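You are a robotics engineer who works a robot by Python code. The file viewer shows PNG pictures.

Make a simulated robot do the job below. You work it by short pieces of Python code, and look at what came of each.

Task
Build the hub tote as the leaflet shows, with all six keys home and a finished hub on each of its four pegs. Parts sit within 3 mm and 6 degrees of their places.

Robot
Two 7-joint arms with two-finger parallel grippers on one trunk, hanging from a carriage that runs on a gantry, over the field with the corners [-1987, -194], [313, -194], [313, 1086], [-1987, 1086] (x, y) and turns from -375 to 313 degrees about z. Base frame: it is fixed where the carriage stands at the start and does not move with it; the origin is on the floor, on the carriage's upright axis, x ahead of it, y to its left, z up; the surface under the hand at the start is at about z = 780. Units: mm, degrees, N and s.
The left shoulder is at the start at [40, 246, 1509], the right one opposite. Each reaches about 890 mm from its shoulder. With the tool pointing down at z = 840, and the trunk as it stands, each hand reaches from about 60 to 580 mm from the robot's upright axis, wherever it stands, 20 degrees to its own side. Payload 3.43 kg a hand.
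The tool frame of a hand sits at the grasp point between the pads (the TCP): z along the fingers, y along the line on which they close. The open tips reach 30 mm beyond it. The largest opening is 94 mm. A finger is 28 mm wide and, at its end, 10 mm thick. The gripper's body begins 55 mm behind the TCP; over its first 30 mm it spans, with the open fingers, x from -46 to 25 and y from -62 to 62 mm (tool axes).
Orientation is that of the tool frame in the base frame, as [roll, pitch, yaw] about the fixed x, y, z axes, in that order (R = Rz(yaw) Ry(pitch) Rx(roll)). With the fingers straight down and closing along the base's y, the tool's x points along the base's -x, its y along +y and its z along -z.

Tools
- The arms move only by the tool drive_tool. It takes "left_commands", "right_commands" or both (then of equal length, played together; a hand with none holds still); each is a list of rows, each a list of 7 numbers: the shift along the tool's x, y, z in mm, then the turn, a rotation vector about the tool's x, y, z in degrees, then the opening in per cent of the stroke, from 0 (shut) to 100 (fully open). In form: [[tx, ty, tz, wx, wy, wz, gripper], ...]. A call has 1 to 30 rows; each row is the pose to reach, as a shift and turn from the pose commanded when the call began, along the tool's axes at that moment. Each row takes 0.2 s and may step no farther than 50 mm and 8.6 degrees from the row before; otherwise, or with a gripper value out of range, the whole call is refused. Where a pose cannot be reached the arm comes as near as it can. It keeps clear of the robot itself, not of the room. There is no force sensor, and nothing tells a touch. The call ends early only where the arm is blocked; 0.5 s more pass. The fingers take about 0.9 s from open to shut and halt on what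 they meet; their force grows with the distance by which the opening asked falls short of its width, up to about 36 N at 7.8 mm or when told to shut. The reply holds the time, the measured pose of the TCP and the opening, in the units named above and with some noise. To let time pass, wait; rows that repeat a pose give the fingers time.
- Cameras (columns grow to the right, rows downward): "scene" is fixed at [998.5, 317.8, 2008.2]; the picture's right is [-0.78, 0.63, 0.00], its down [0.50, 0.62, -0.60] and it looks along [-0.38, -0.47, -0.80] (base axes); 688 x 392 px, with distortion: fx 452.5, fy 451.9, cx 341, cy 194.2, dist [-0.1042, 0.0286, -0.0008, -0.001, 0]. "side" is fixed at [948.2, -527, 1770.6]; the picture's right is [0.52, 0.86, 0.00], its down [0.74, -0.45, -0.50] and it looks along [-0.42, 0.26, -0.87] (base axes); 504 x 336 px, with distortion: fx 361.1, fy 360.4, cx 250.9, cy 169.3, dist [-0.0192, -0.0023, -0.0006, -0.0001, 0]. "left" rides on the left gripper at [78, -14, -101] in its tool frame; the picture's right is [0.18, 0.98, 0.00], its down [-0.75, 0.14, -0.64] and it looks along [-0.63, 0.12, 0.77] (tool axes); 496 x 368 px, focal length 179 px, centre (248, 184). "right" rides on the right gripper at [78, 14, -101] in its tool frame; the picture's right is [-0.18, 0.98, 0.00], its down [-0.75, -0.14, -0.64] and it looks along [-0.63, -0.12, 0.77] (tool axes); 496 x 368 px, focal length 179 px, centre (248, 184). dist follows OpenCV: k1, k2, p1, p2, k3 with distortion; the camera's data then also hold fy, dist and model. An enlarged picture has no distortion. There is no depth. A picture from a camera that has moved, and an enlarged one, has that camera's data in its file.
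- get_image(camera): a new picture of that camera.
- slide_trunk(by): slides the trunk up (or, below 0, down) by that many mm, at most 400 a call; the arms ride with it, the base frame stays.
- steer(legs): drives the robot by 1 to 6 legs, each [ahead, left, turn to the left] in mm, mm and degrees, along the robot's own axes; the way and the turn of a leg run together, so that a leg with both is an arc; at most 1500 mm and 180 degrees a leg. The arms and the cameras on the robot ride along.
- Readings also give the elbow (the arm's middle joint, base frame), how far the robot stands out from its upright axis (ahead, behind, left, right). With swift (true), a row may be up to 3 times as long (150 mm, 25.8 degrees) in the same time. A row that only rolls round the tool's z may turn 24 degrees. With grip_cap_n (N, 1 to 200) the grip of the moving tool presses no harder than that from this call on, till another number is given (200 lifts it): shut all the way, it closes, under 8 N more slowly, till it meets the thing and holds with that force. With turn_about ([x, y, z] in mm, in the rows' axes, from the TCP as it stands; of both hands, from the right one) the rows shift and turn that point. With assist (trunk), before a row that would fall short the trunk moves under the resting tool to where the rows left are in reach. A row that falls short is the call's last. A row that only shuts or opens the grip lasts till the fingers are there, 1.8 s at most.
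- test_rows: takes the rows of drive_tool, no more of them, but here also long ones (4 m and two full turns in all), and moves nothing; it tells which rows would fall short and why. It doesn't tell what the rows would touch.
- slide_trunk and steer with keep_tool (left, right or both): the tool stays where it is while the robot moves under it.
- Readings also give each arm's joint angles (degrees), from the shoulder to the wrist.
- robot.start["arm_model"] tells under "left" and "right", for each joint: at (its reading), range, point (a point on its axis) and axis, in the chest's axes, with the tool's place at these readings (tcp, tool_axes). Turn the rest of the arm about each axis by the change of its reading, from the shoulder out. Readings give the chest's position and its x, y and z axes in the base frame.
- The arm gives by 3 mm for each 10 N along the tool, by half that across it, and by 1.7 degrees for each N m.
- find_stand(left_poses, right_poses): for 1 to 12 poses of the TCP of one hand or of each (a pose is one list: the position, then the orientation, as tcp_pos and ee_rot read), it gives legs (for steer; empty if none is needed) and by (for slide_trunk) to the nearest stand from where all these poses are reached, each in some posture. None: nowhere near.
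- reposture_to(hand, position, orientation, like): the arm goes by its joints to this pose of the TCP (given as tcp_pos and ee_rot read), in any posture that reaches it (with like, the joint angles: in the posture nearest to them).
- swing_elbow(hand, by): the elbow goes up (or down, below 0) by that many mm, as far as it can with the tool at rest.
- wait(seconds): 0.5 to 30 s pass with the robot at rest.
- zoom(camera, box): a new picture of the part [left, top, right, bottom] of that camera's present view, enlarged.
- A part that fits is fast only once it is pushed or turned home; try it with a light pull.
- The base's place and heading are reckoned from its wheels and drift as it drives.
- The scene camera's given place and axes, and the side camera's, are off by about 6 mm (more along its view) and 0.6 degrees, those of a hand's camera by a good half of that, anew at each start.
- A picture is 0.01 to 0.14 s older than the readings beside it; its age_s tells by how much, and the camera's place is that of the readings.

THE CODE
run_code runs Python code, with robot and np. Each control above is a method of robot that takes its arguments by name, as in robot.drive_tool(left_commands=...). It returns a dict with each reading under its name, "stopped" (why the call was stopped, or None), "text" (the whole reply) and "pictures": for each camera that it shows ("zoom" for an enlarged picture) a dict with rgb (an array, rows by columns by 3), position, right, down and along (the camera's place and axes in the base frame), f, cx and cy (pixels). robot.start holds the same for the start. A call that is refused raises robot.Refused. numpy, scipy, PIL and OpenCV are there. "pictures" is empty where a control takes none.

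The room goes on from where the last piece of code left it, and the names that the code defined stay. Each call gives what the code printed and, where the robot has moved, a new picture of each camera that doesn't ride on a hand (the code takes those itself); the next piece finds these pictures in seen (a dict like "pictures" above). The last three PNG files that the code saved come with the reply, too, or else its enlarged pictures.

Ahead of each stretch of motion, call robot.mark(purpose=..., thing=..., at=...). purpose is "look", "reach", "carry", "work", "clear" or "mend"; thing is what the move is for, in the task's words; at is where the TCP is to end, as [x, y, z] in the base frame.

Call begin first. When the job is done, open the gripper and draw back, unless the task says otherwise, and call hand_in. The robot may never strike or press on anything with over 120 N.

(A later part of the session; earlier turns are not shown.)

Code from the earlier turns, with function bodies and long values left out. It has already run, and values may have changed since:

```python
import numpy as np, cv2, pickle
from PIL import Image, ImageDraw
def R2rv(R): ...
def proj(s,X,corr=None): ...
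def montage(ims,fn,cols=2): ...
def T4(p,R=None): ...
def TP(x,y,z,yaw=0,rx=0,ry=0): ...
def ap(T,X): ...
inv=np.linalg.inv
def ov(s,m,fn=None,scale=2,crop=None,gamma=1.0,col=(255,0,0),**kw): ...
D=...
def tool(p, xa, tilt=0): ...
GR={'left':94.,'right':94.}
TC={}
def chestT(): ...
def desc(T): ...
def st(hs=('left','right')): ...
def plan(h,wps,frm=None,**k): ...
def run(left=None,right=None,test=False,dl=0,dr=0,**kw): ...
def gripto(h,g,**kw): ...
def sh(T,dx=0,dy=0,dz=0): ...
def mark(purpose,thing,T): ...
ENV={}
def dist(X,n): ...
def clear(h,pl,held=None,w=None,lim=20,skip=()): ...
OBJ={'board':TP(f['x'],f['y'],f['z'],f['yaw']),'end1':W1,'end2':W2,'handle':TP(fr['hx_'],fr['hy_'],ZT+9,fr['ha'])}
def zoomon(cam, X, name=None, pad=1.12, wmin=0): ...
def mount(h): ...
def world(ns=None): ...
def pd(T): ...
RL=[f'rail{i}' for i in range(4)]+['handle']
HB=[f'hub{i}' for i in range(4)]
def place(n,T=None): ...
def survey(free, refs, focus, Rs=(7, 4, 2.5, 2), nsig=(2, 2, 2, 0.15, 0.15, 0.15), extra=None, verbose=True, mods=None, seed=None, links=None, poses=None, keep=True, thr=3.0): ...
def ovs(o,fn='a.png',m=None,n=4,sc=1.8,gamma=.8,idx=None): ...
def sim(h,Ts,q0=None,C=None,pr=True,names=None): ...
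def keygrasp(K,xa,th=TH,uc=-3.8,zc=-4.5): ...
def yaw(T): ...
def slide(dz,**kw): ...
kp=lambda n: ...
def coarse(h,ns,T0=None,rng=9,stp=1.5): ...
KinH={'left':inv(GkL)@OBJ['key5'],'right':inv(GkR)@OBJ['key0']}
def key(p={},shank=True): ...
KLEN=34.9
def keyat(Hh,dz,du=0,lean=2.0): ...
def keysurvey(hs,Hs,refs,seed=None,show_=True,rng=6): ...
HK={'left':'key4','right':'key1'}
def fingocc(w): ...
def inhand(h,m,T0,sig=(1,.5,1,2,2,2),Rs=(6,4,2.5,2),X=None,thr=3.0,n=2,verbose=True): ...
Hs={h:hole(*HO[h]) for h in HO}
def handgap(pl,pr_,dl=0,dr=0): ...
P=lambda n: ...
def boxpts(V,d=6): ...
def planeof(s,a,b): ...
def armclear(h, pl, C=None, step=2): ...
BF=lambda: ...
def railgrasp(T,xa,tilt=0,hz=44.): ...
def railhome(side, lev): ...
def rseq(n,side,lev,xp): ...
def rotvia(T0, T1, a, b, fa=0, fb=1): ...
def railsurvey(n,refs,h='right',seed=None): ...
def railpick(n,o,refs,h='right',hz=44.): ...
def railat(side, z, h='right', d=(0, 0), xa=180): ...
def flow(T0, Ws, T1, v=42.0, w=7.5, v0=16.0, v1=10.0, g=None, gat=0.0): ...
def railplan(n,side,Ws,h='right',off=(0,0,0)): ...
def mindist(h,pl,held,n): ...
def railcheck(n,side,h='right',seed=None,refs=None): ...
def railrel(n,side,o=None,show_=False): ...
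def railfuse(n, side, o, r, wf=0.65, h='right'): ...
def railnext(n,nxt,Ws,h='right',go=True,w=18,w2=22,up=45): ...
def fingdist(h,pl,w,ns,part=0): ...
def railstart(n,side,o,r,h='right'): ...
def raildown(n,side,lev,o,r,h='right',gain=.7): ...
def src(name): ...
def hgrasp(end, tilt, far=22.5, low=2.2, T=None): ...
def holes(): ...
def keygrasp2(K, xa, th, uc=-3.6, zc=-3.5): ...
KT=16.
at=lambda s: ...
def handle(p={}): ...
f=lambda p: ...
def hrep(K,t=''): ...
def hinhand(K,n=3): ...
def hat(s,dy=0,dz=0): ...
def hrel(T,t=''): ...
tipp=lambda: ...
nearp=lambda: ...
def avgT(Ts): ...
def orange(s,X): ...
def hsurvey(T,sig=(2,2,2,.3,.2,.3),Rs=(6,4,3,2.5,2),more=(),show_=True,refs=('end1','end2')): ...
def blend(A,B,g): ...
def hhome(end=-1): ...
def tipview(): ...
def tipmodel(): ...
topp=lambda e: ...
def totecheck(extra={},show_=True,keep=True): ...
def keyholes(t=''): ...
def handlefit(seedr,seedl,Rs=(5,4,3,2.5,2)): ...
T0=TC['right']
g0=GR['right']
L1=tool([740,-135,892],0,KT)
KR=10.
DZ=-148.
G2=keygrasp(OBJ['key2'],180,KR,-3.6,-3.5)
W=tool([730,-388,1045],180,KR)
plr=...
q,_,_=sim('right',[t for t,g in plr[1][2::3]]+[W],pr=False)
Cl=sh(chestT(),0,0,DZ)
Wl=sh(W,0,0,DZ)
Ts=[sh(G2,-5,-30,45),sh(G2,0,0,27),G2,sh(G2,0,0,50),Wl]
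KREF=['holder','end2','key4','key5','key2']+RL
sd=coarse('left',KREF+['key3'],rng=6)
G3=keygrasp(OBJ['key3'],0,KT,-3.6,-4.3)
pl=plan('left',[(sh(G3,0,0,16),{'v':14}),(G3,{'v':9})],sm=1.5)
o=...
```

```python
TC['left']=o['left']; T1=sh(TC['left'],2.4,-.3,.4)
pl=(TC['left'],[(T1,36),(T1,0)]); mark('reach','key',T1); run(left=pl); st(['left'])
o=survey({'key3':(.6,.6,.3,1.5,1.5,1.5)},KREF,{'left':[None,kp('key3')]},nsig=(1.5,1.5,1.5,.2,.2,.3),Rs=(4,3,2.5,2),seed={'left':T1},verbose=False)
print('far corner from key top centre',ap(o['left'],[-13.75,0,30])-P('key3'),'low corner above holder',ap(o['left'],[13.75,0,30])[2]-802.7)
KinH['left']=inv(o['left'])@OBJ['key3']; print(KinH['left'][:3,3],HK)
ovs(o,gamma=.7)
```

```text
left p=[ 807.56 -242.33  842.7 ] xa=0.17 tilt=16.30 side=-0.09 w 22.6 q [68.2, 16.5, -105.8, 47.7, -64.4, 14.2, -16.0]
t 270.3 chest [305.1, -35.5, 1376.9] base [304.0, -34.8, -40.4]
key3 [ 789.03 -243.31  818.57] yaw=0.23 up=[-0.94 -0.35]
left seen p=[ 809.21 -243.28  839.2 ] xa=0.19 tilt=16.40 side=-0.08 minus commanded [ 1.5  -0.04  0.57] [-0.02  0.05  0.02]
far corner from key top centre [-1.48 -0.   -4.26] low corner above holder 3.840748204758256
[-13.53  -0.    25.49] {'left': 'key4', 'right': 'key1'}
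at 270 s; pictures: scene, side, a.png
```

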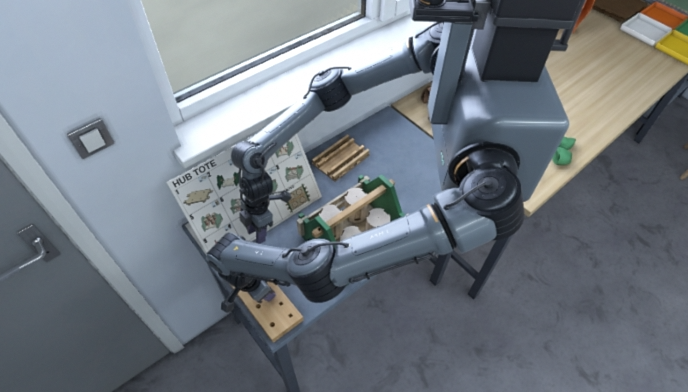

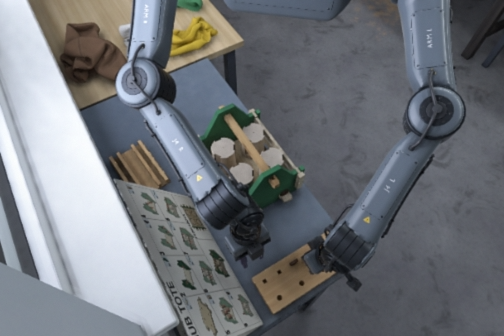

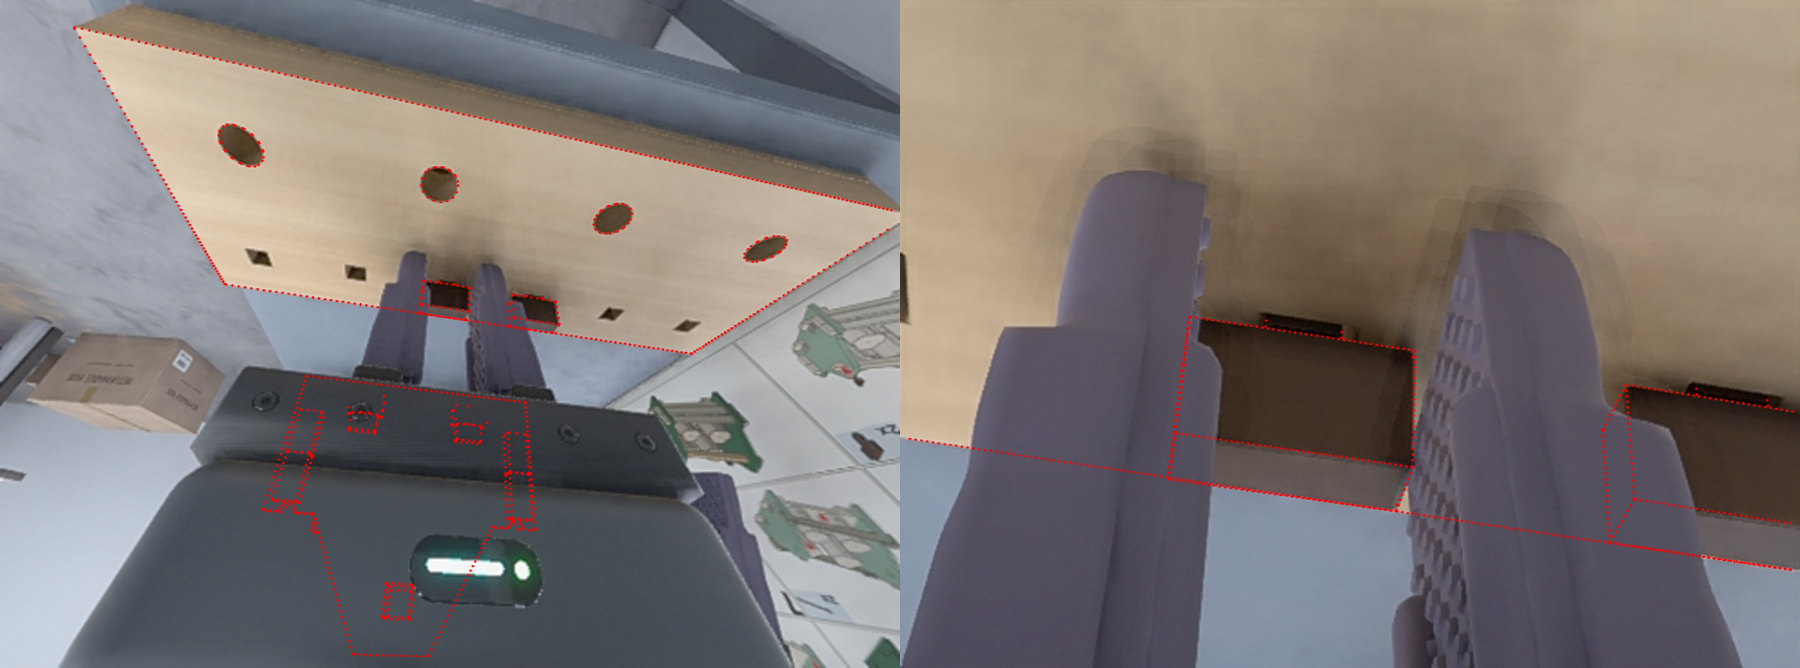

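```python
HK['left']='key3'; HK['right']='key2'; TC['left']=o['left']; T0=TC['left']
pl=plan('left',[(sh(T0,-.4,0,22),{'v':8}),(sh(T0,-1,2,40),{'v':14})],sm=1.2)
mark('carry','key',pl[1][-1][0]); run(left=pl); st(['left'])
def keyinhand(h,sig=(.8,.4,.8,1.5,2,1.5)):
    K,im=inhand(h,key(),KinH[h],sig=sig,X=ap(KinH[h],[[x,y,z] for x in(-8,8) for y in(-18,18) for z in(-40,3)]),n=3,thr=2.5)
    d=inv(KinH[h])@K; print(h,'change',d[:3,3],R2rv(d[:3,:3]),'tip in hand',ap(K,[0,0,-KLEN])); return K,im
K,im=keyinhand('left'); Image.fromarray(im).save('a.png')
```

```text
left p=[ 806.16 -238.73  881.4 ] xa=0.27 tilt=16.30 side=-0.09 w 22.6 q [71.5, 21.5, -102.8, 57.8, -67.9, 11.4, -12.2]
t 271.9 chest [305.1, -35.4, 1376.9] base [304.0, -34.8, -40.4]
n [134, 134, 134] med|r| 0.22 x=-0.67(0.22) y=-0.14(0.06) z=-0.54(0.17) a=0.30(0.12) b=0.05(0.15) c=-0.68(0.20)
left change [-0.67 -0.14 -0.54] [ 0.3   0.05 -0.68] tip in hand [-3.64 -0.21 59.53]
at 272 s; pictures: scene, side, a.png
```

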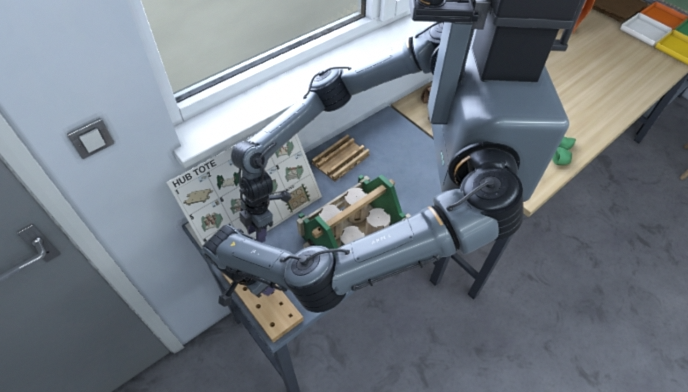

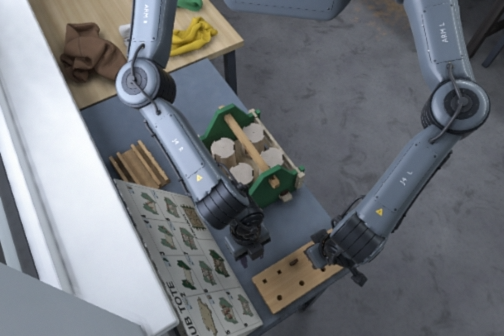

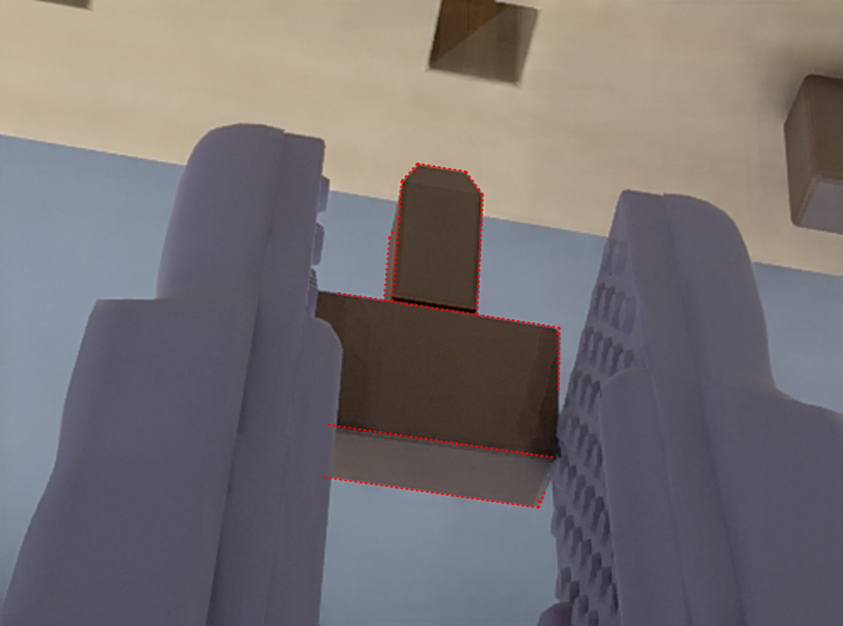

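```python
KinH['left']=blend(KinH['left'],K,.5); ENV.pop('key3',None)
L1=tool([722,-140,880],0,KT); G2=keygrasp(OBJ['key2'],180,KR,-3.6,-4.3); G2p=sh(G2,0,0,26)
pll=plan('left',flow(TC['left'],[(778,-190,884,0,KT)],L1,v=34,v0=14,v1=12),sm=1.2)
plr=plan('right',flow(TC['right'],[(760,-335,890,180,KR),(772,-297,878,180,KR)],G2p,v=30,v0=12,v1=9),sm=1.2)
clear('left',pll,held=key().tf(KinH['left']),w=23,lim=40); clear('right',plr,lim=40); armclear('right',plr); print(handgap(pll,plr,0,2))
run(left=pll,right=plr,dr=2,test=True)
```

```text
left 7 rows; near: {'finger-key2': (28.6, 0), 'held-holder': (21.1, 0), 'held-key2': (28.6, 0)}
right 7 rows; near: {'body-end2': (34.0, 2), 'finger-key2': (17.8, 6), 'body-handle': (23.6, 4), 'finger-holder': (33.0, 6)}
forearm surface to {'sill': (95, 0), 'end2': (37, 6)} end q [ 59. -13. -83.  35. -60. -28.  86.]
[79, 89, 99, 99, 88, 73, 60, 53, 51]
test 9 rows: every row is in reach
at 272 s; pictures: scene, side
```

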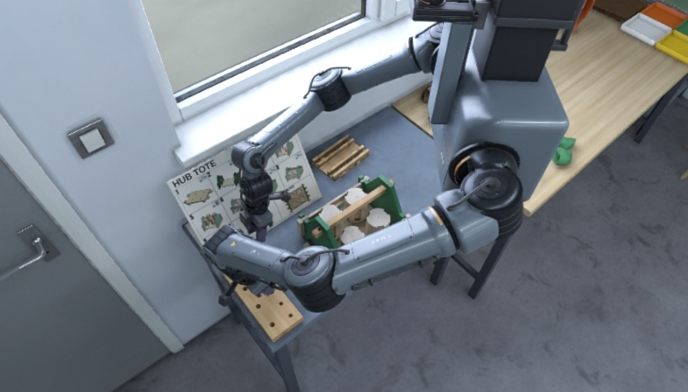

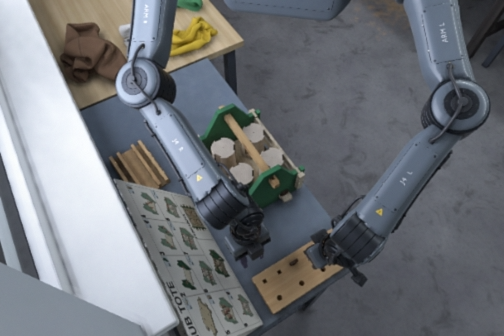

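```python
L1=tool([735,-122,880],0,KT)
pll=plan('left',flow(TC['left'],[(782,-184,884,0,KT)],L1,v=34,v0=14,v1=12),sm=1.2); print(handgap(pll,plr,0,2))
mark('reach','key',G2p); run(left=pll,right=plr,dr=2); st()
OBJ['key3']=TC['left']@KinH['left']
if abs(yaw(OBJ['key2']))<90: place('key2',OBJ['key2']@TP(0,0,0,180))
KREFR=['holder','end2','key4','key5']+RL
sd=coarse('right',KREFR+['key2'],rng=7.5)
o=survey({'key2':(.6,.6,0,0,0,1.5)},KREFR,{'right':[None,kp('key2')]},nsig=(1.5,1.5,1.5,.2,.2,.3),Rs=(4,3,2.5,2),seed={'right':sd},verbose=False)
ovs(o,gamma=.7)
```

```text
[80, 92, 105, 108, 102, 90, 78, 71, 69]
left p=[ 733.07 -119.12  883.6 ] xa=-0.25 tilt=15.80 side=0.19 w 22.6 q [66.0, 44.2, -99.8, 95.1, -64.9, -3.4, -1.7]
right p=[ 772.35 -290.43  871.6 ] xa=179.68 tilt=9.80 side=-0.10 w 35.4 q [59.4, -13.0, -81.9, 35.7, -61.3, -28.8, 86.5]
t 273.9 chest [305.1, -35.5, 1376.9] base [304.0, -34.8, -40.4]
right coarse (np.float64(13.766726755358647), array([ 1.5, -3. ,  0. ]))
key2 [ 789.17 -289.79  818.64] yaw=179.64 up=[0. 0.]
right seen p=[ 774.7  -292.38  868.07] xa=179.64 tilt=9.78 side=-0.02 minus commanded [ 0.54 -2.73  0.57] [-0.02  0.22 -0.36]
at 274 s; pictures: scene, side, a.png
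```

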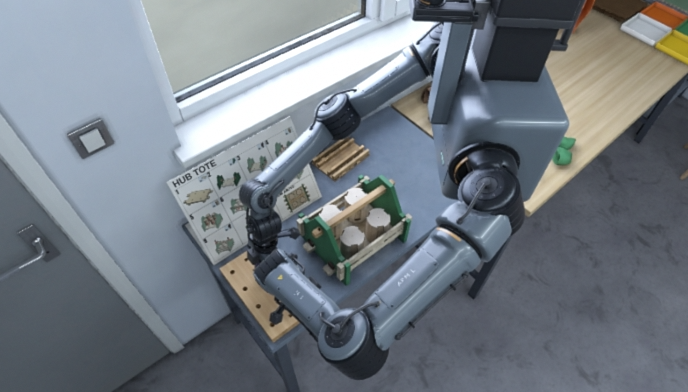

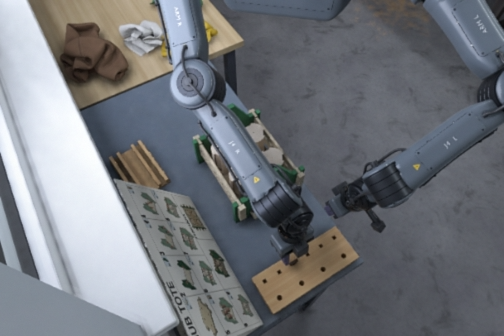

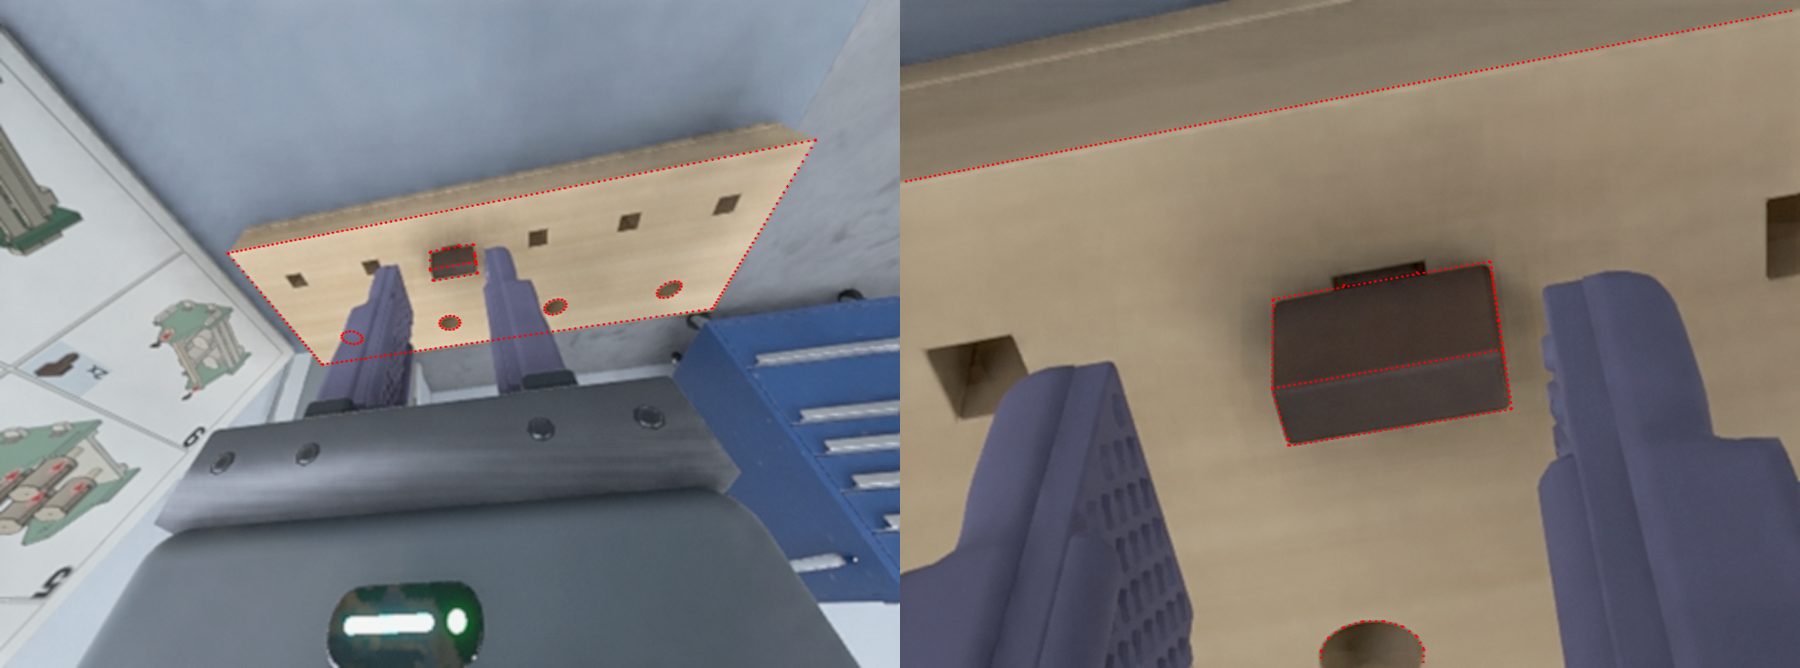

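```python
TC['right']=o['right']; G2=keygrasp(OBJ['key2'],179.7,KR,-2.9,-5.3)
pl=plan('right',[(sh(G2,0,0,13),{'v':11}),(G2,{'v':8})],sm=1.5); clear('right',pl,lim=10); run(right=pl,test=True)
mark('reach','key',G2); run(right=pl); st(['right'])
o=survey({},KREFR+['key2'],{'right':[None,kp('key2')]},nsig=(1.5,1.5,1.5,.2,.2,.3),Rs=(4,3,2.5,2),seed={'right':G2},verbose=False)
print('far corner from key top centre',ap(o['right'],[-13.75,0,30])-P('key2'),'low corner above holder',ap(o['right'],[13.75,0,30])[2]-802.7)
ovs(o,gamma=.7)
```

```text
right 5 rows; near: {'finger-key2': (5.5, 2), 'finger-holder': (6.0, 4)}
test 5 rows: every row is in reach
right p=[ 771.35 -288.93  842.9 ] xa=-179.89 tilt=9.90 side=0.10 w 35.4 q [57.3, -15.8, -83.2, 28.3, -56.3, -26.2, 81.0]
t 275.4 chest [305.1, -35.5, 1376.9] base [304.0, -34.8, -40.4]
right seen p=[ 774.33 -290.    839.75] xa=-179.95 tilt=9.94 side=0.21 minus commanded [ 1.01 -0.29 -0.75] [0.21 0.06 0.35]
far corner from key top centre [ 3.88 -0.1  -6.07] low corner above holder 5.125222211970936
at 275 s; pictures: scene, side, a.png
```

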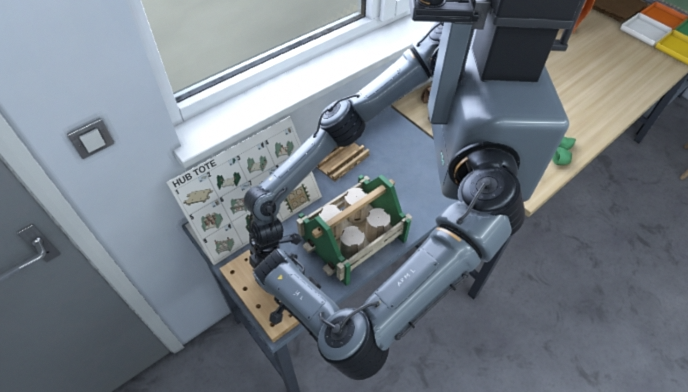

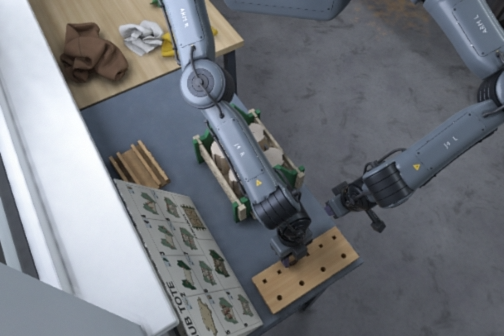

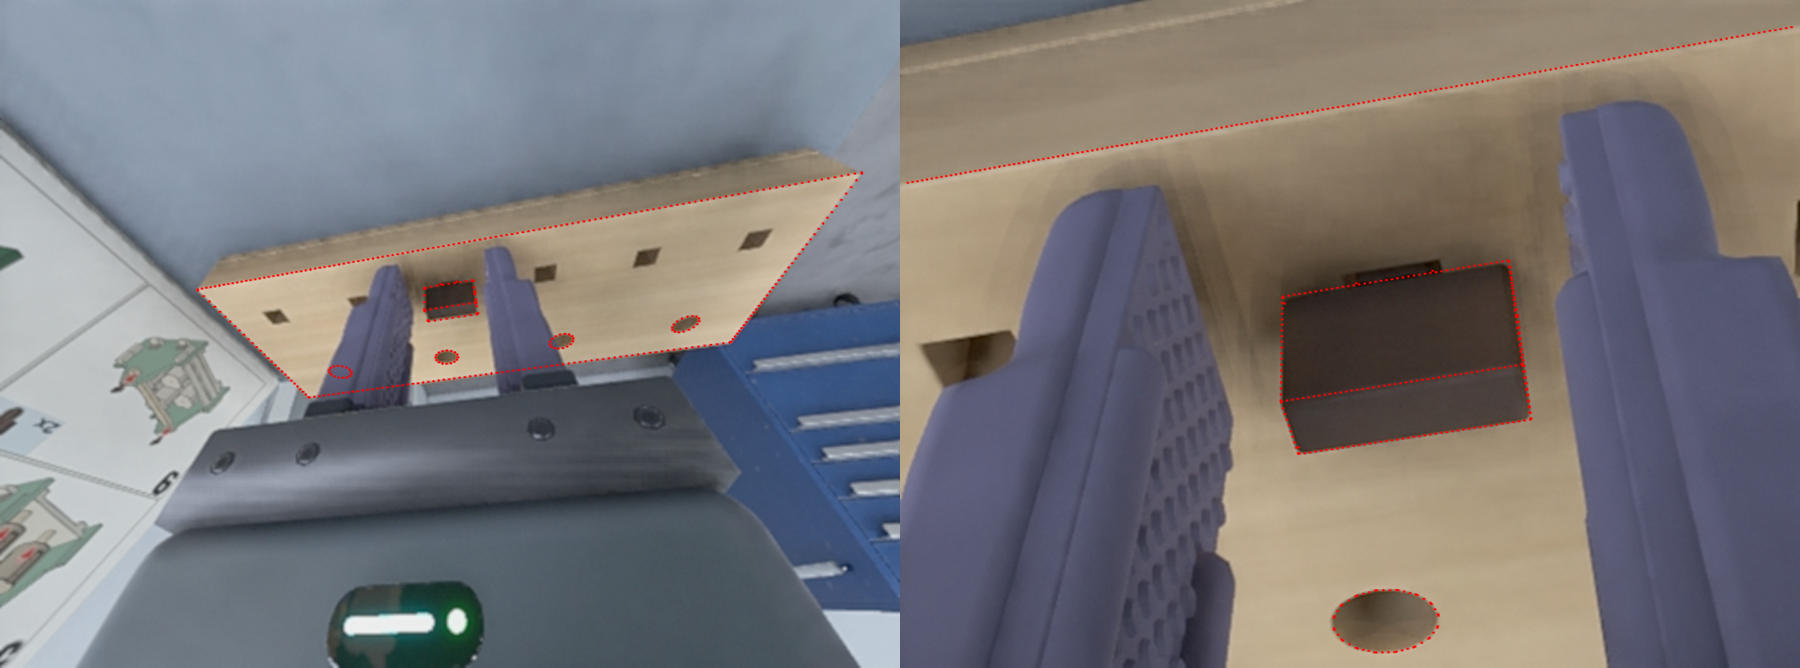

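```python
TC['right']=o['right']; T0=TC['right']; KinH['right']=inv(T0)@OBJ['key2']; KinH['right'][1,3]=0
mark('reach','key',T0); gripto('right',0); st(['right'])
pl=plan('right',[(sh(T0,0,0,22),{'v':8}),(sh(T0,0,-3,42),{'v':14})],sm=1.2)
mark('carry','key',pl[1][-1][0]); run(right=pl); st(['right'])
K,im=keyinhand('right'); Image.fromarray(im).save('a.png'); ENV.pop('key2',None)
```

```text
right p=[ 771.35 -288.93  842.9 ] xa=-179.89 tilt=9.90 side=0.10 w 22.6 q [57.3, -15.8, -83.2, 28.3, -56.3, -26.2, 81.0]
t 276.3 chest [305.1, -35.5, 1376.9] base [304.0, -34.8, -40.4]
right p=[ 771.55 -290.83  884.7 ] xa=-179.90 tilt=9.90 side=0.00 w 22.6 q [59.7, -11.1, -80.2, 39.8, -63.3, -30.2, 87.8]
t 277.8 chest [305.1, -35.5, 1376.9] base [304.0, -34.8, -40.4]
n [106, 108, 109] med|r| 0.19 x=-1.43(0.25) y=0.10(0.07) z=-1.02(0.23) a=-0.47(0.14) b=-0.49(0.18) c=0.29(0.20)
right change [-1.43  0.1  -1.02] [-0.47 -0.49  0.29] tip in hand [-5.88  0.04 58.93]
at 278 s; pictures: scene, side, a.png
```

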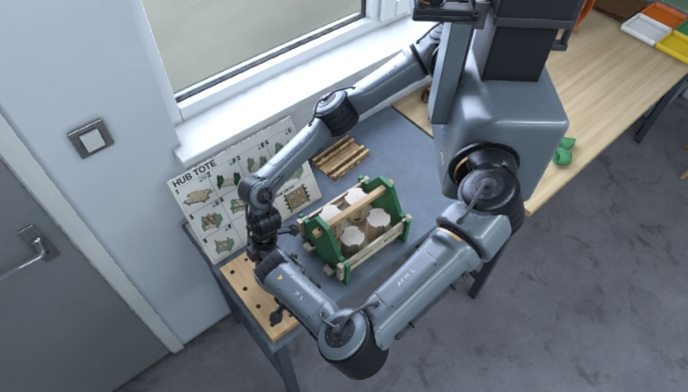

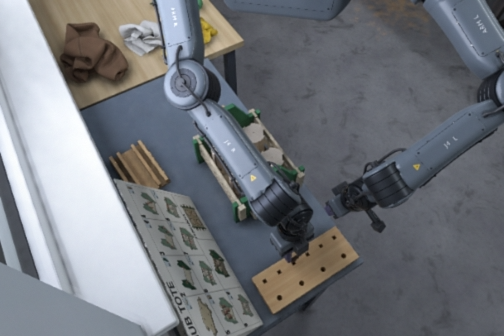

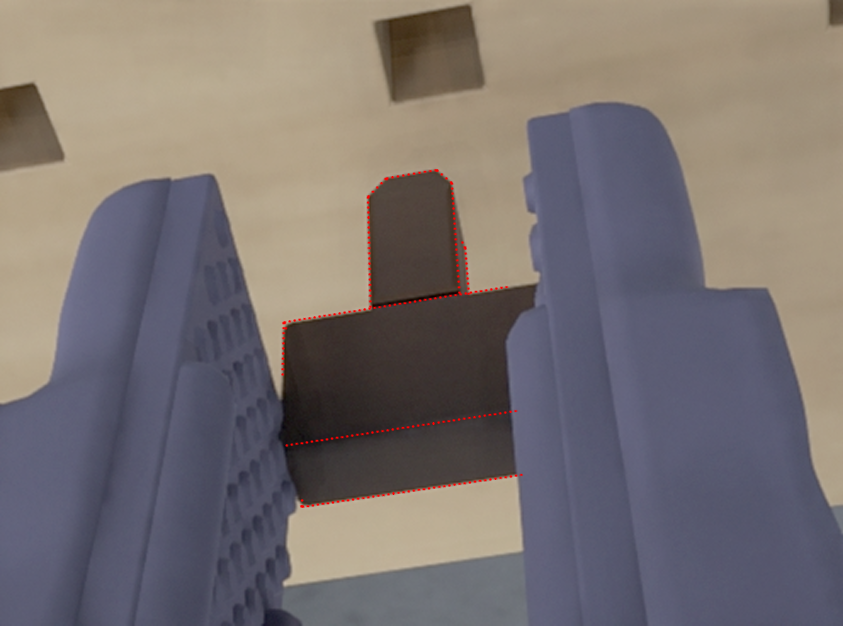

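```python
def alongsight(h,K,Kref,g=.7):
    c=mount(h)[:3,3]; p=ap(K,[0,0,-15]); u=(p-c)/np.linalg.norm(p-c); d=(ap(Kref,[0,0,-15])-p)@u; return T4(u*d*g)@K
KinH['right']=alongsight('right',K,KinH['right']); print(KinH['right'][:3,3],ap(KinH['right'],[0,0,-KLEN]))
mark('carry','key',sh(TC['right'],0,0,-DZ)); slide(-DZ); st()
OBJ['key2']=TC['right']@KinH['right']; OBJ['key3']=TC['left']@KinH['left']
o2=totecheck(extra={'scene':[topp('end1'),topp('end2')]}); keyholes()
```

```text
[-11.61  -0.02  23.64] [-5.29  0.14 57.97]
left p=[ 733.57 -120.62 1030.  ] xa=-0.18 tilt=15.80 side=0.09 w 22.6 q [67.1, 44.0, -101.3, 95.3, -64.1, -2.9, -1.2]
right p=[ 770.95 -290.73 1032.3 ] xa=-179.89 tilt=9.90 side=0.10 w 22.6 q [60.6, -11.2, -82.4, 40.0, -63.3, -28.2, 89.4]
t 280.3 chest [304.3, -34.1, 1524.7] base [304.0, -34.8, -40.4]
handle [ 476.55 -245.45  946.13] yaw=-90.42 up=[ 0.04 -0.03]
end1 [ 358.49 -244.89  776.8 ] yaw=89.50 up=[-0.07  0.  ]
end2 [ 594.56 -246.02  777.08] yaw=89.64 up=[-0.05  0.  ]
handle [ 476.55 -245.45  946.13] yaw=-90.42 up=[ 0.04 -0.03]
handle s=-0.3 | near y -0.35 z -0.51 | mid y -0.34 z -0.80 | tip y -0.33 z -1.10 | roll 0.03
walls at the holes [array([-1.07, -0.64,  0.  ]), array([ 0.07, -0.05,  0.  ])]
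 end1 hole centre from the outer face 3.75, across 0.28, top z 955.23
 end2 hole centre from the outer face 4.21, across -0.31, top z 955.03
at 280 s; pictures: scene, side, a.png
```

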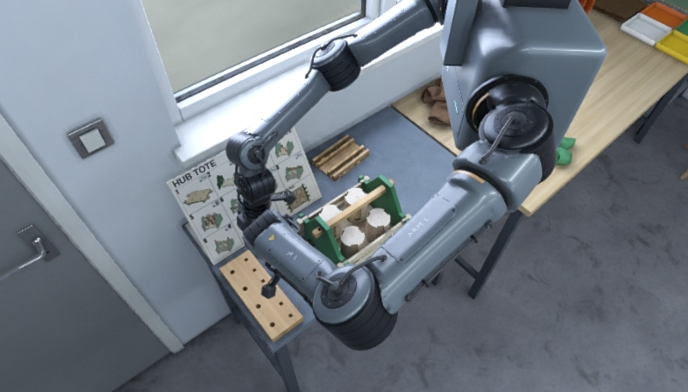

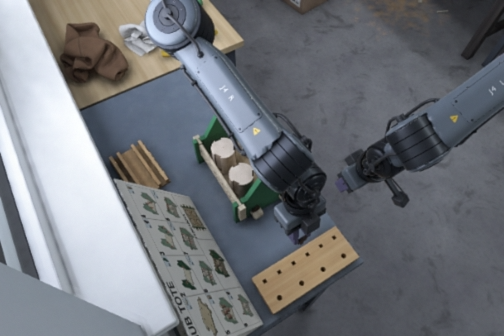

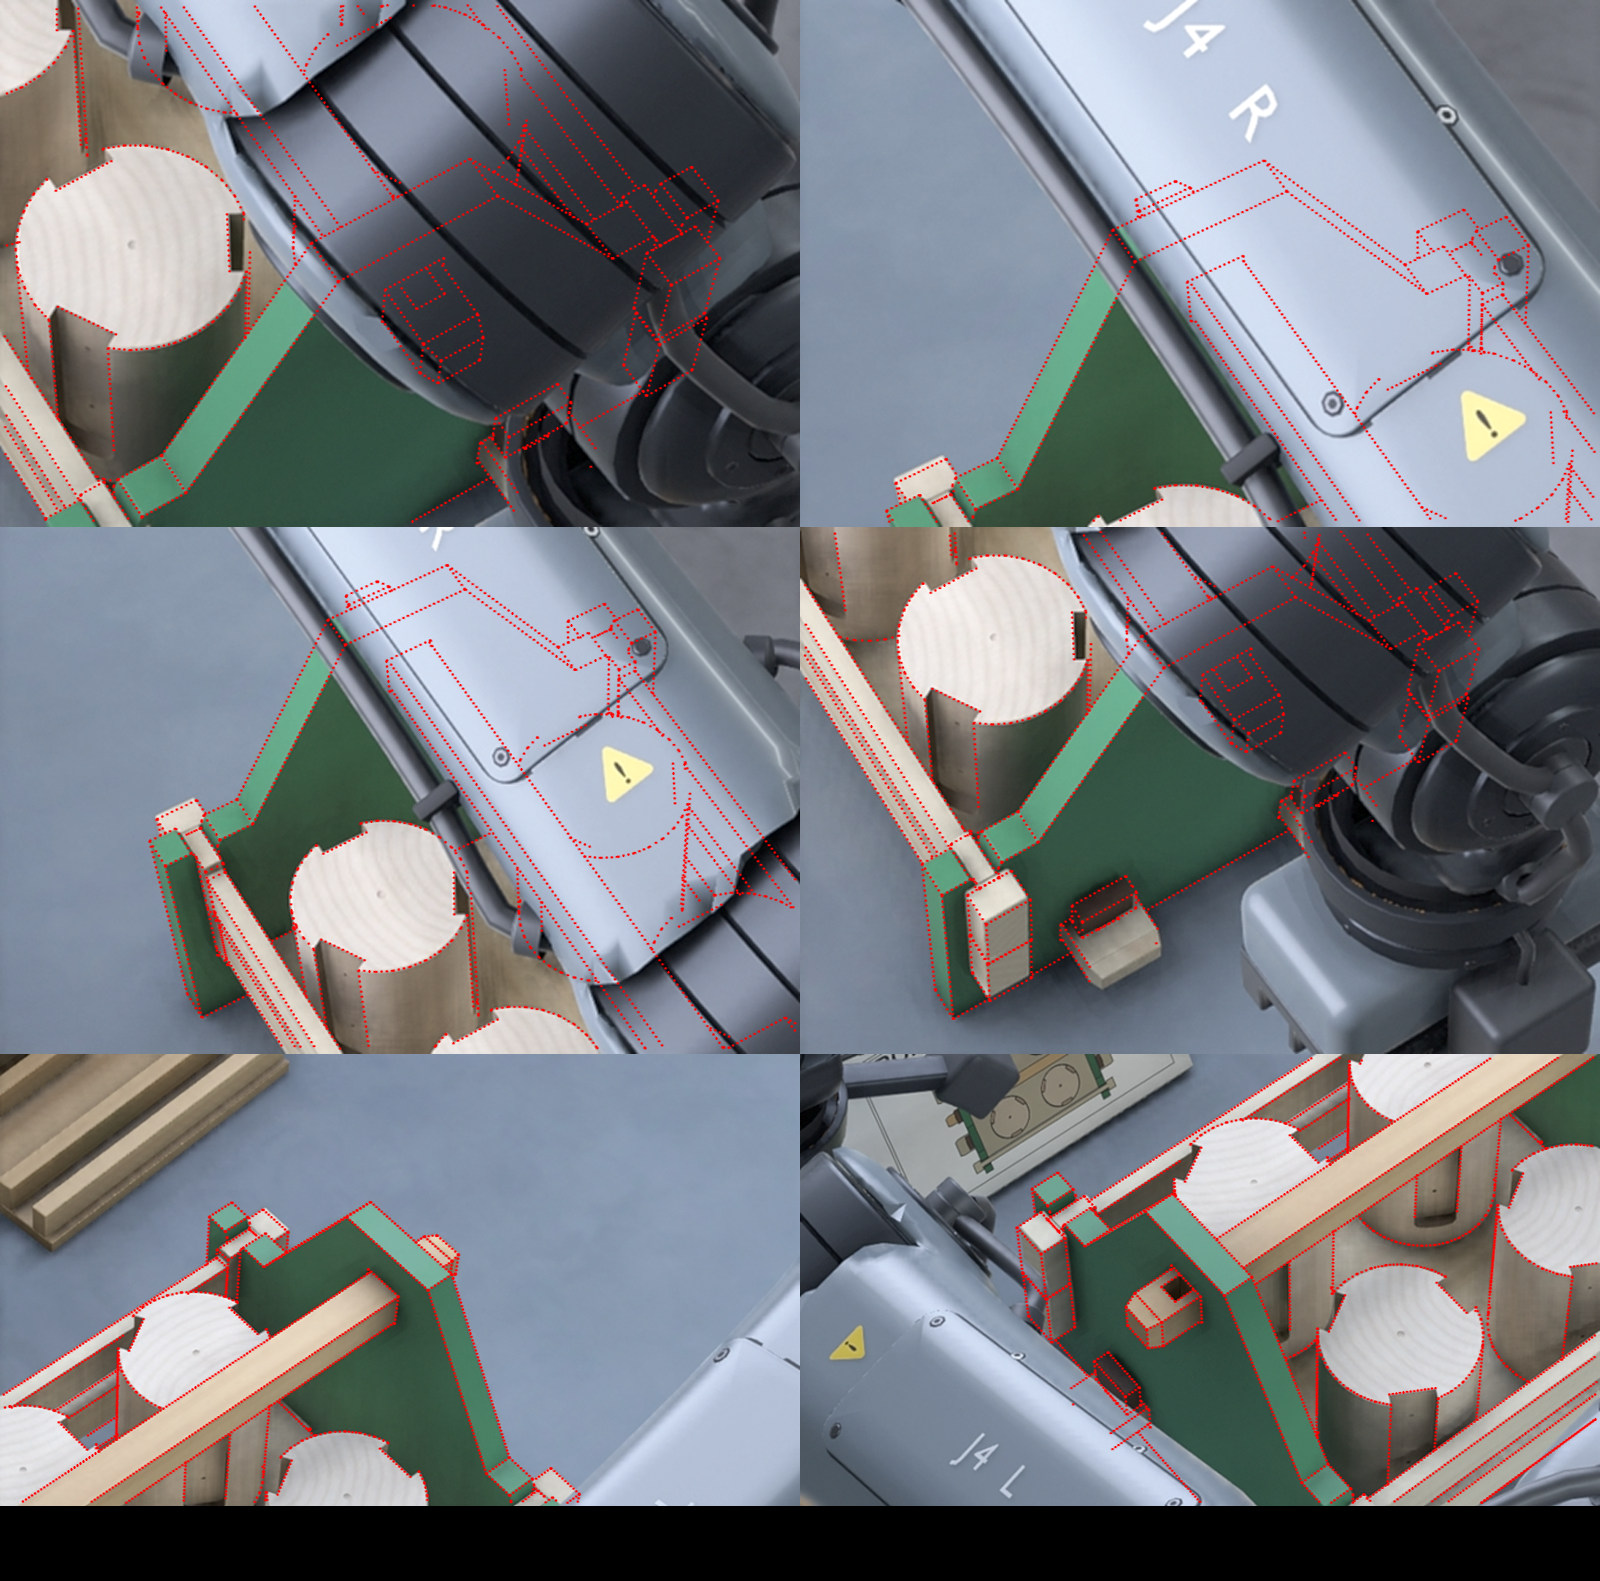

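```python
def mkHs():
    for h,e,k in(('right','end1',-1),('left','end2',1)):
        c=ap(OBJ['handle'],[0,k*D['hk'],9]); d=abs(ap(inv(OBJ[e]),c)[1])-7; want=max(d,(d+D['hkw'])/2)
        Hs[h]=TP(*c,yaw(OBJ['handle'])+90*k)@T4([want-d,0,0]); print(h,pd(Hs[h]),'from wall %.2f'%want)
mkHs()
HR=keyat(Hs['right'],11,9)@inv(KinH['right']); HLv=keyat(Hs['left'],11,9)@inv(KinH['left']); print(desc(HR),desc(HLv))
plr=plan('right',flow(TC['right'],[(690,-316,1034,180,10),(540,-326,1036,180,10),(400,-316,1036,180,11),(332,-290,1032,180,12),(320,-256,1027,179.7,12)],HR,v=46,v0=14,v1=8),sm=1.2)
pll=plan('left',flow(TC['left'],[(690,-180,1028,0,16.5),(652,-232,1025,0,17)],HLv,v=30,v0=12,v1=8),sm=1.2)
clear('right',plr,held=key().tf(KinH['right']),w=23,lim=30); clear('left',pll,held=key().tf(KinH['left']),w=23,lim=30); armclear('right',plr)
dl=len(plr[1])-len(pll[1]); print(dl,handgap(pll,plr,dl,0))
print([round(dist(ap(T@KinH['right'],np.concatenate([boxpts(V,2) for V in key().S])),'end1'),1) for T,g in plr[1]])
run(left=pll,right=plr,dl=dl,test=True)
sim('right',[t for t,g in plr[1][2::3]]+[HR,sh(HR,9,0,-30)]); sim('left',[t for t,g in pll[1][2::3]]+[HLv,sh(HLv,-9,0,-30)]);
```

```text
right [ 347.04 -244.51  955.23] yaw=179.58 up=[0. 0.] from wall 4.22
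left [ 605.85 -246.39  955.03] yaw=-0.42 up=[0. 0.] from wall 4.45
p=[ 320.39 -244.23 1021.7 ] xa=179.70 tilt=12.43 side=-0.26 p=[ 637.62 -246.31 1020.75] xa=-0.11 tilt=19.32 side=0.38
right 16 rows; near: {'finger-end1': (17.4, 15), 'held-end1': (5.9, 12), 'held-handle': (10.9, 15)}
left 9 rows; near: {'held-handle': (10.9, 8), 'held-end2': (9.7, 8), 'finger-end2': (18.1, 8)}
forearm surface to {} end q [ 25.  56. -95. 133. -26. -66.  79.]
7 [76, 83, 92, 109, 136, 170, 206, 236, 253, 263, 273, 277, 272, 266, 262, 260]
[99.0, 99.0, 99.0, 99.0, 99.0, 99.0, 99.0, 99.0, 99.0, 99.0, np.float64(29.6), np.float64(15.1), np.float64(6.7), np.float64(9.7), np.float64(9.6), np.float64(9.4)]
test 16 rows: every row is in reach
   0 [ 57   4 -81  64 -68 -34  98] minqual 13 self 105 elbow [ 401 -426 1345] 
   1 [ 51  24 -81  96 -73 -40 110] minqual 10 self 144 elbow [ 297 -493 1325] 
   2 [ 43  42 -84 119 -69 -47 112] minqual 10 self 177 elbow [ 187 -524 1329] 
   3 [ 33  59 -92 133 -44 -58  94] minqual 11 self 115 elbow [  81 -524 1353] 
   4 [ 29  56 -98 133 -28 -66  83] minqual 10 self 101 elbow [  79 -511 1334] 
   5 [ 29  56 -99 133 -26 -66  81] minqual 10 self 101 elbow [  80 -510 1333] 
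   6 [  29   53 -102  127  -19  -63   77] minqual 13 self 130 elbow [  92 -506 1322] 
   0 [  66   36 -100   93  -65   -4    4] minqual 19 self 171 elbow [ 810   91 1403] 
   1 [  66   25 -100   87  -66   -4    9] minqual 18 self 151 elbow [ 790   30 1389] 
   2 [ 65  22 -99  83 -65  -2   9] minqual 18 self 144 elbow [ 781   13 1381] 
   3 [ 65  22 -99  83 -65  -2   9] minqual 19 self 144 elbow [ 781   13 1381] 
   4 [  62   20 -101   79  -62   -3    7] minqual 20 self 139 elbow [ 770    7 1366]
at 280 s; pictures: scene, side
```

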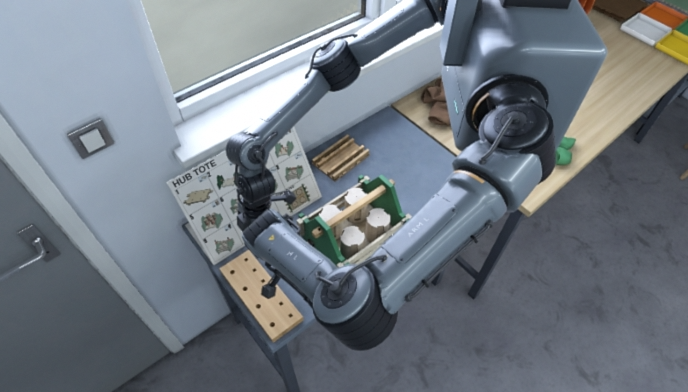

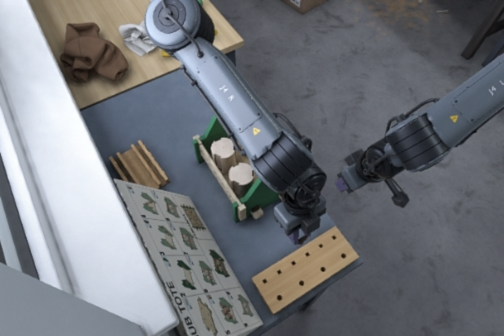

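```python
plr=plan('right',flow(TC['right'],[(690,-316,1036,180,10),(540,-328,1042,180,10),(400,-324,1046,180,11),(330,-303,1044,180,12),(314,-262,1032,179.7,12.4)],HR,v=46,v0=14,v1=8),sm=1.2)
ds=[round(float(dist(ap(T@KinH['right'],np.concatenate([boxpts(V,2) for V in key().S])),'end1')),1) for T,g in plr[1]]; print(ds); assert min(ds)>9
dl=len(plr[1])-len(pll[1]); r=run(left=pll,right=plr,dl=dl,test=True); assert 'every row' in r['text']
mark('carry','key',HR); run(left=pll,right=plr,dl=dl); st()
REFK={'right':['end1','handle','key0','key1']+RL+HB,'left':['end2','handle','key4','key5']+RL+HB}
for h in('left','right'):
    OBJ[HK[h]]=TC[h]@KinH[h]; K,im=keyinhand(h); KinH[h]=alongsight(h,K,KinH[h],1.)
o=keysurvey(['left','right'],Hs,REFK,rng=7.5)
```

```text
[99.0, 99.0, 99.0, 99.0, 99.0, 99.0, 99.0, 99.0, 99.0, 48.3, 39.5, 20.5, 14.2, 13.8, 10.7, 9.4]
test 16 rows: every row is in reach
left p=[ 636.66 -244.01 1023.4 ] xa=-0.11 tilt=18.90 side=0.54 w 22.6 q [64.1, 22.6, -97.8, 84.4, -65.7, -3.3, 8.7]
right p=[ 317.46 -241.29 1023.7 ] xa=179.49 tilt=12.60 side=-0.48 w 22.6 q [27.8, 55.9, -100.0, 133.6, -22.4, -67.0, 78.3]
t 283.9 chest [304.7, -34.4, 1524.9] base [304.0, -34.8, -40.4]
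n [135, 135, 135] med|r| 0.21 x=-0.40(0.22) y=0.02(0.06) z=-0.34(0.17) a=0.01(0.14) b=-0.25(0.14) c=-0.15(0.22)
left change [-0.4   0.02 -0.34] [ 0.01 -0.25 -0.15] tip in hand [-3.51 -0.22 59.56]
n [125, 127, 126] med|r| 0.26 x=-1.53(0.23) y=0.26(0.08) z=-1.38(0.22) a=-0.44(0.16) b=-1.42(0.15) c=0.85(0.25)
right change [-1.53  0.26 -1.38] [-0.44 -1.42  0.85] tip in hand [-5.69  0.15 59.43]
left coarse (np.float64(11.976042537449265), array([1.5, 0. , 1.5]))
right coarse (np.float64(12.345505446674697), array([-1.5,  1.5,  0. ]))
left seen p=[ 637.24 -245.1  1020.97] xa=-0.30 tilt=18.94 side=0.55 minus commanded [-0.38  1.21  0.22] [-0.18 -0.38 -0.18]
right seen p=[ 320.03 -241.84 1020.28] xa=179.52 tilt=12.45 side=-0.36 minus commanded [-0.37  2.39 -1.42] [-0.1  -0.02 -0.18]
left key tip in hole frame [ 9.08  1.17 11.03] top [ 9.92  1.27 45.92] rot [-0.17  1.37 -0.34]
right key tip in hole frame [ 9.91 -2.4   9.52] top [10.28 -2.2  44.42] rot [-0.33  0.59  0.67]
at 284 s; pictures: scene, side, a.png
```

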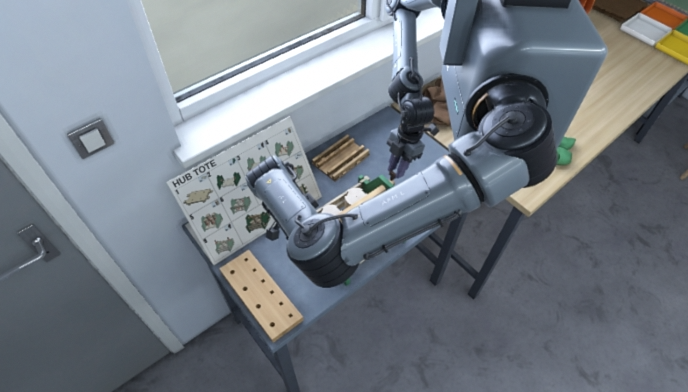

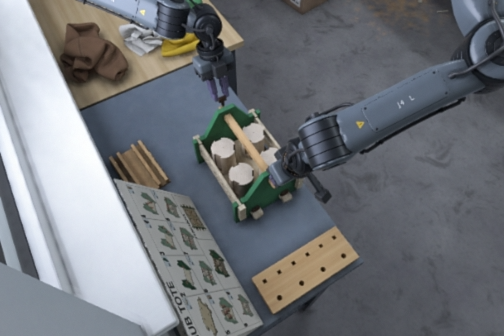

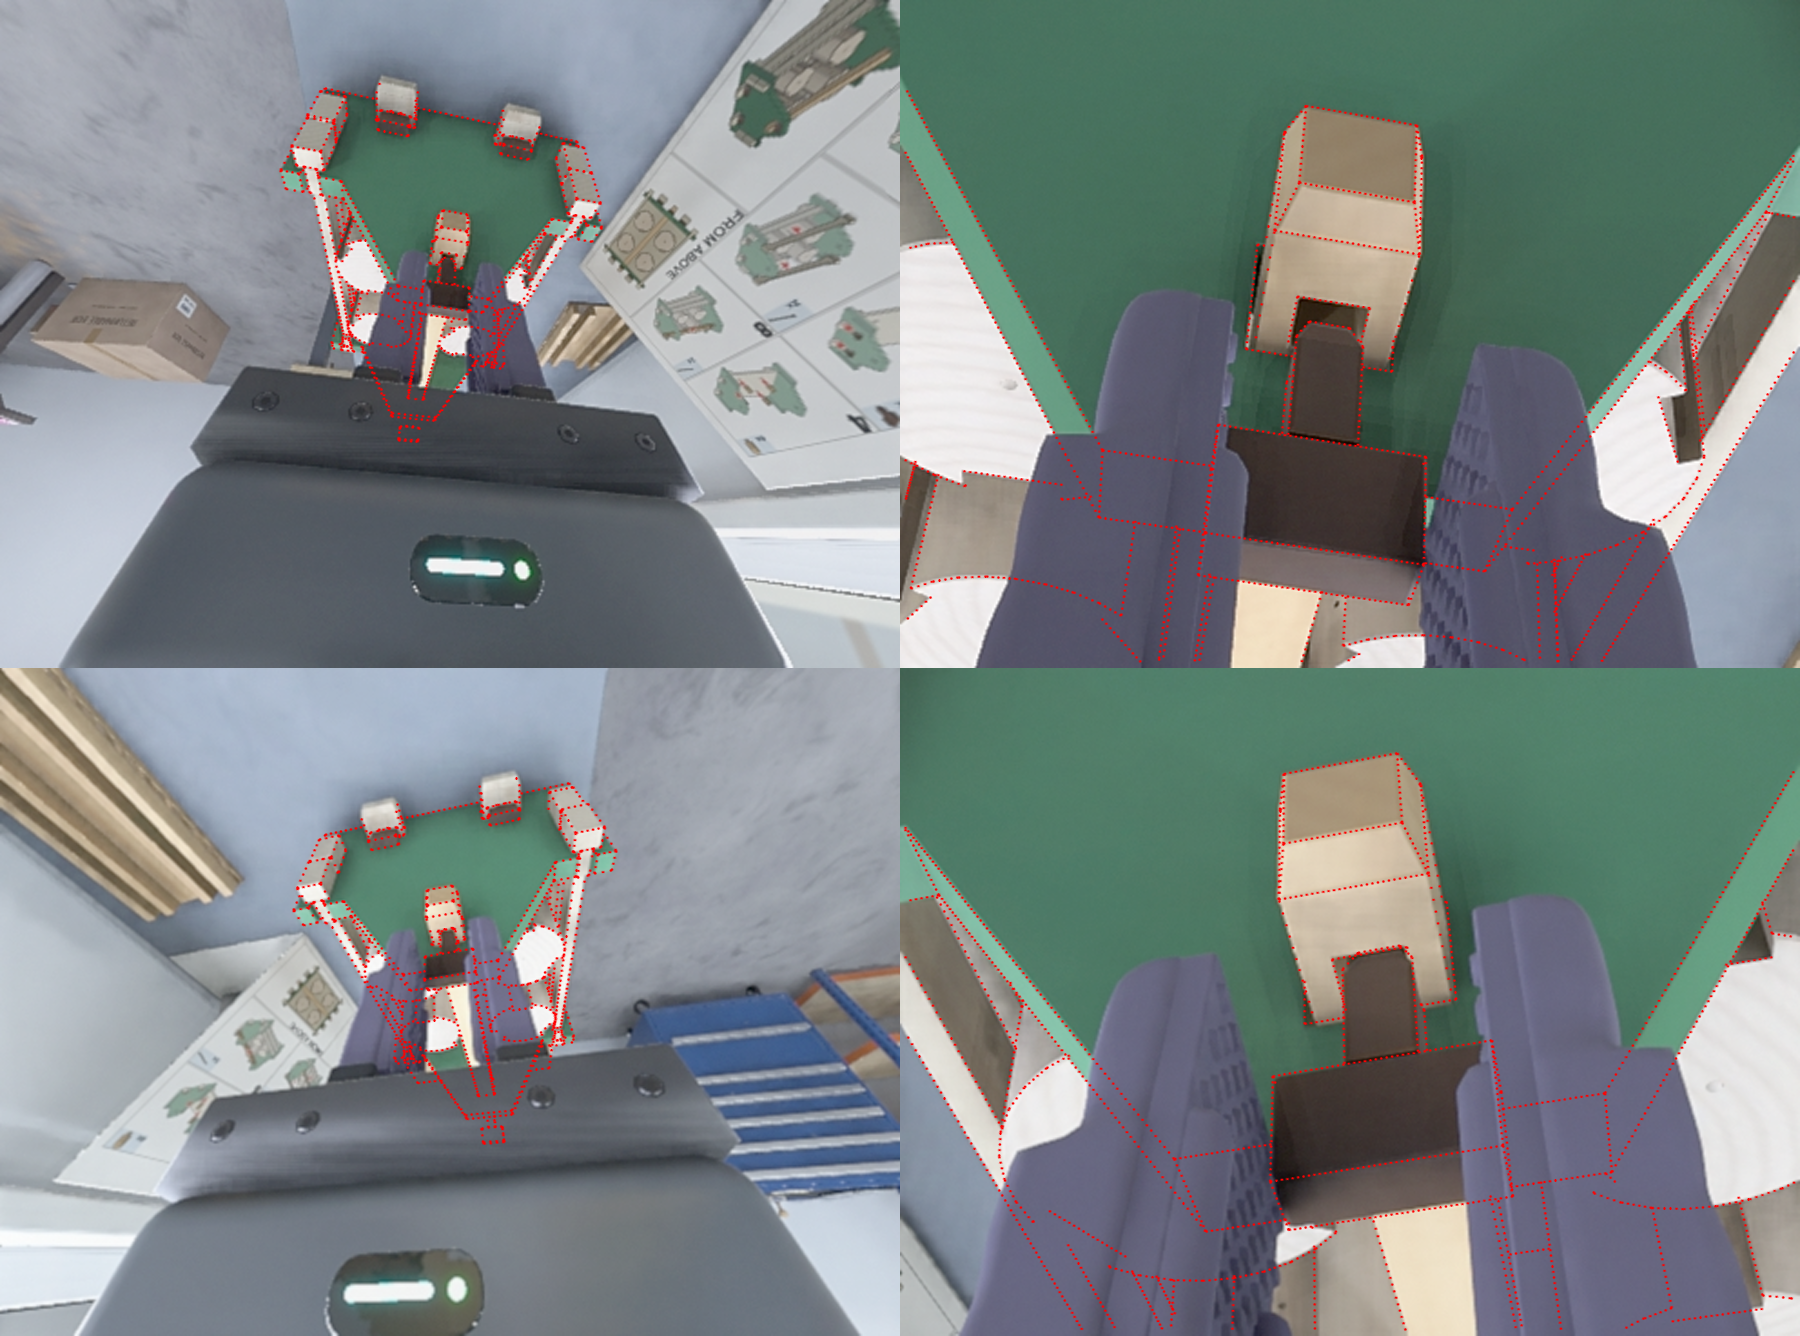

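```python
ims=[]
for h in('right','left'):
    n=HK[h]; X=ap(OBJ[n],[[x,y,z] for x in(-20,20) for y in(-25,25) for z in(-50,15)])
    for c in('side','scene'):
        s=zoomon(c,X); u=proj(s,ap(OBJ[n],[0,0,-15])); cr_=[u[0]-80,u[1]-60,u[0]+80,u[1]+60]
        ims.append(ov(s,world()+fingocc(22.6).tf(o[h]),None,5,crop=cr_,gamma=.6))
montage(ims,'a.png')
```

```text
at 284 s; pictures: a.png
```

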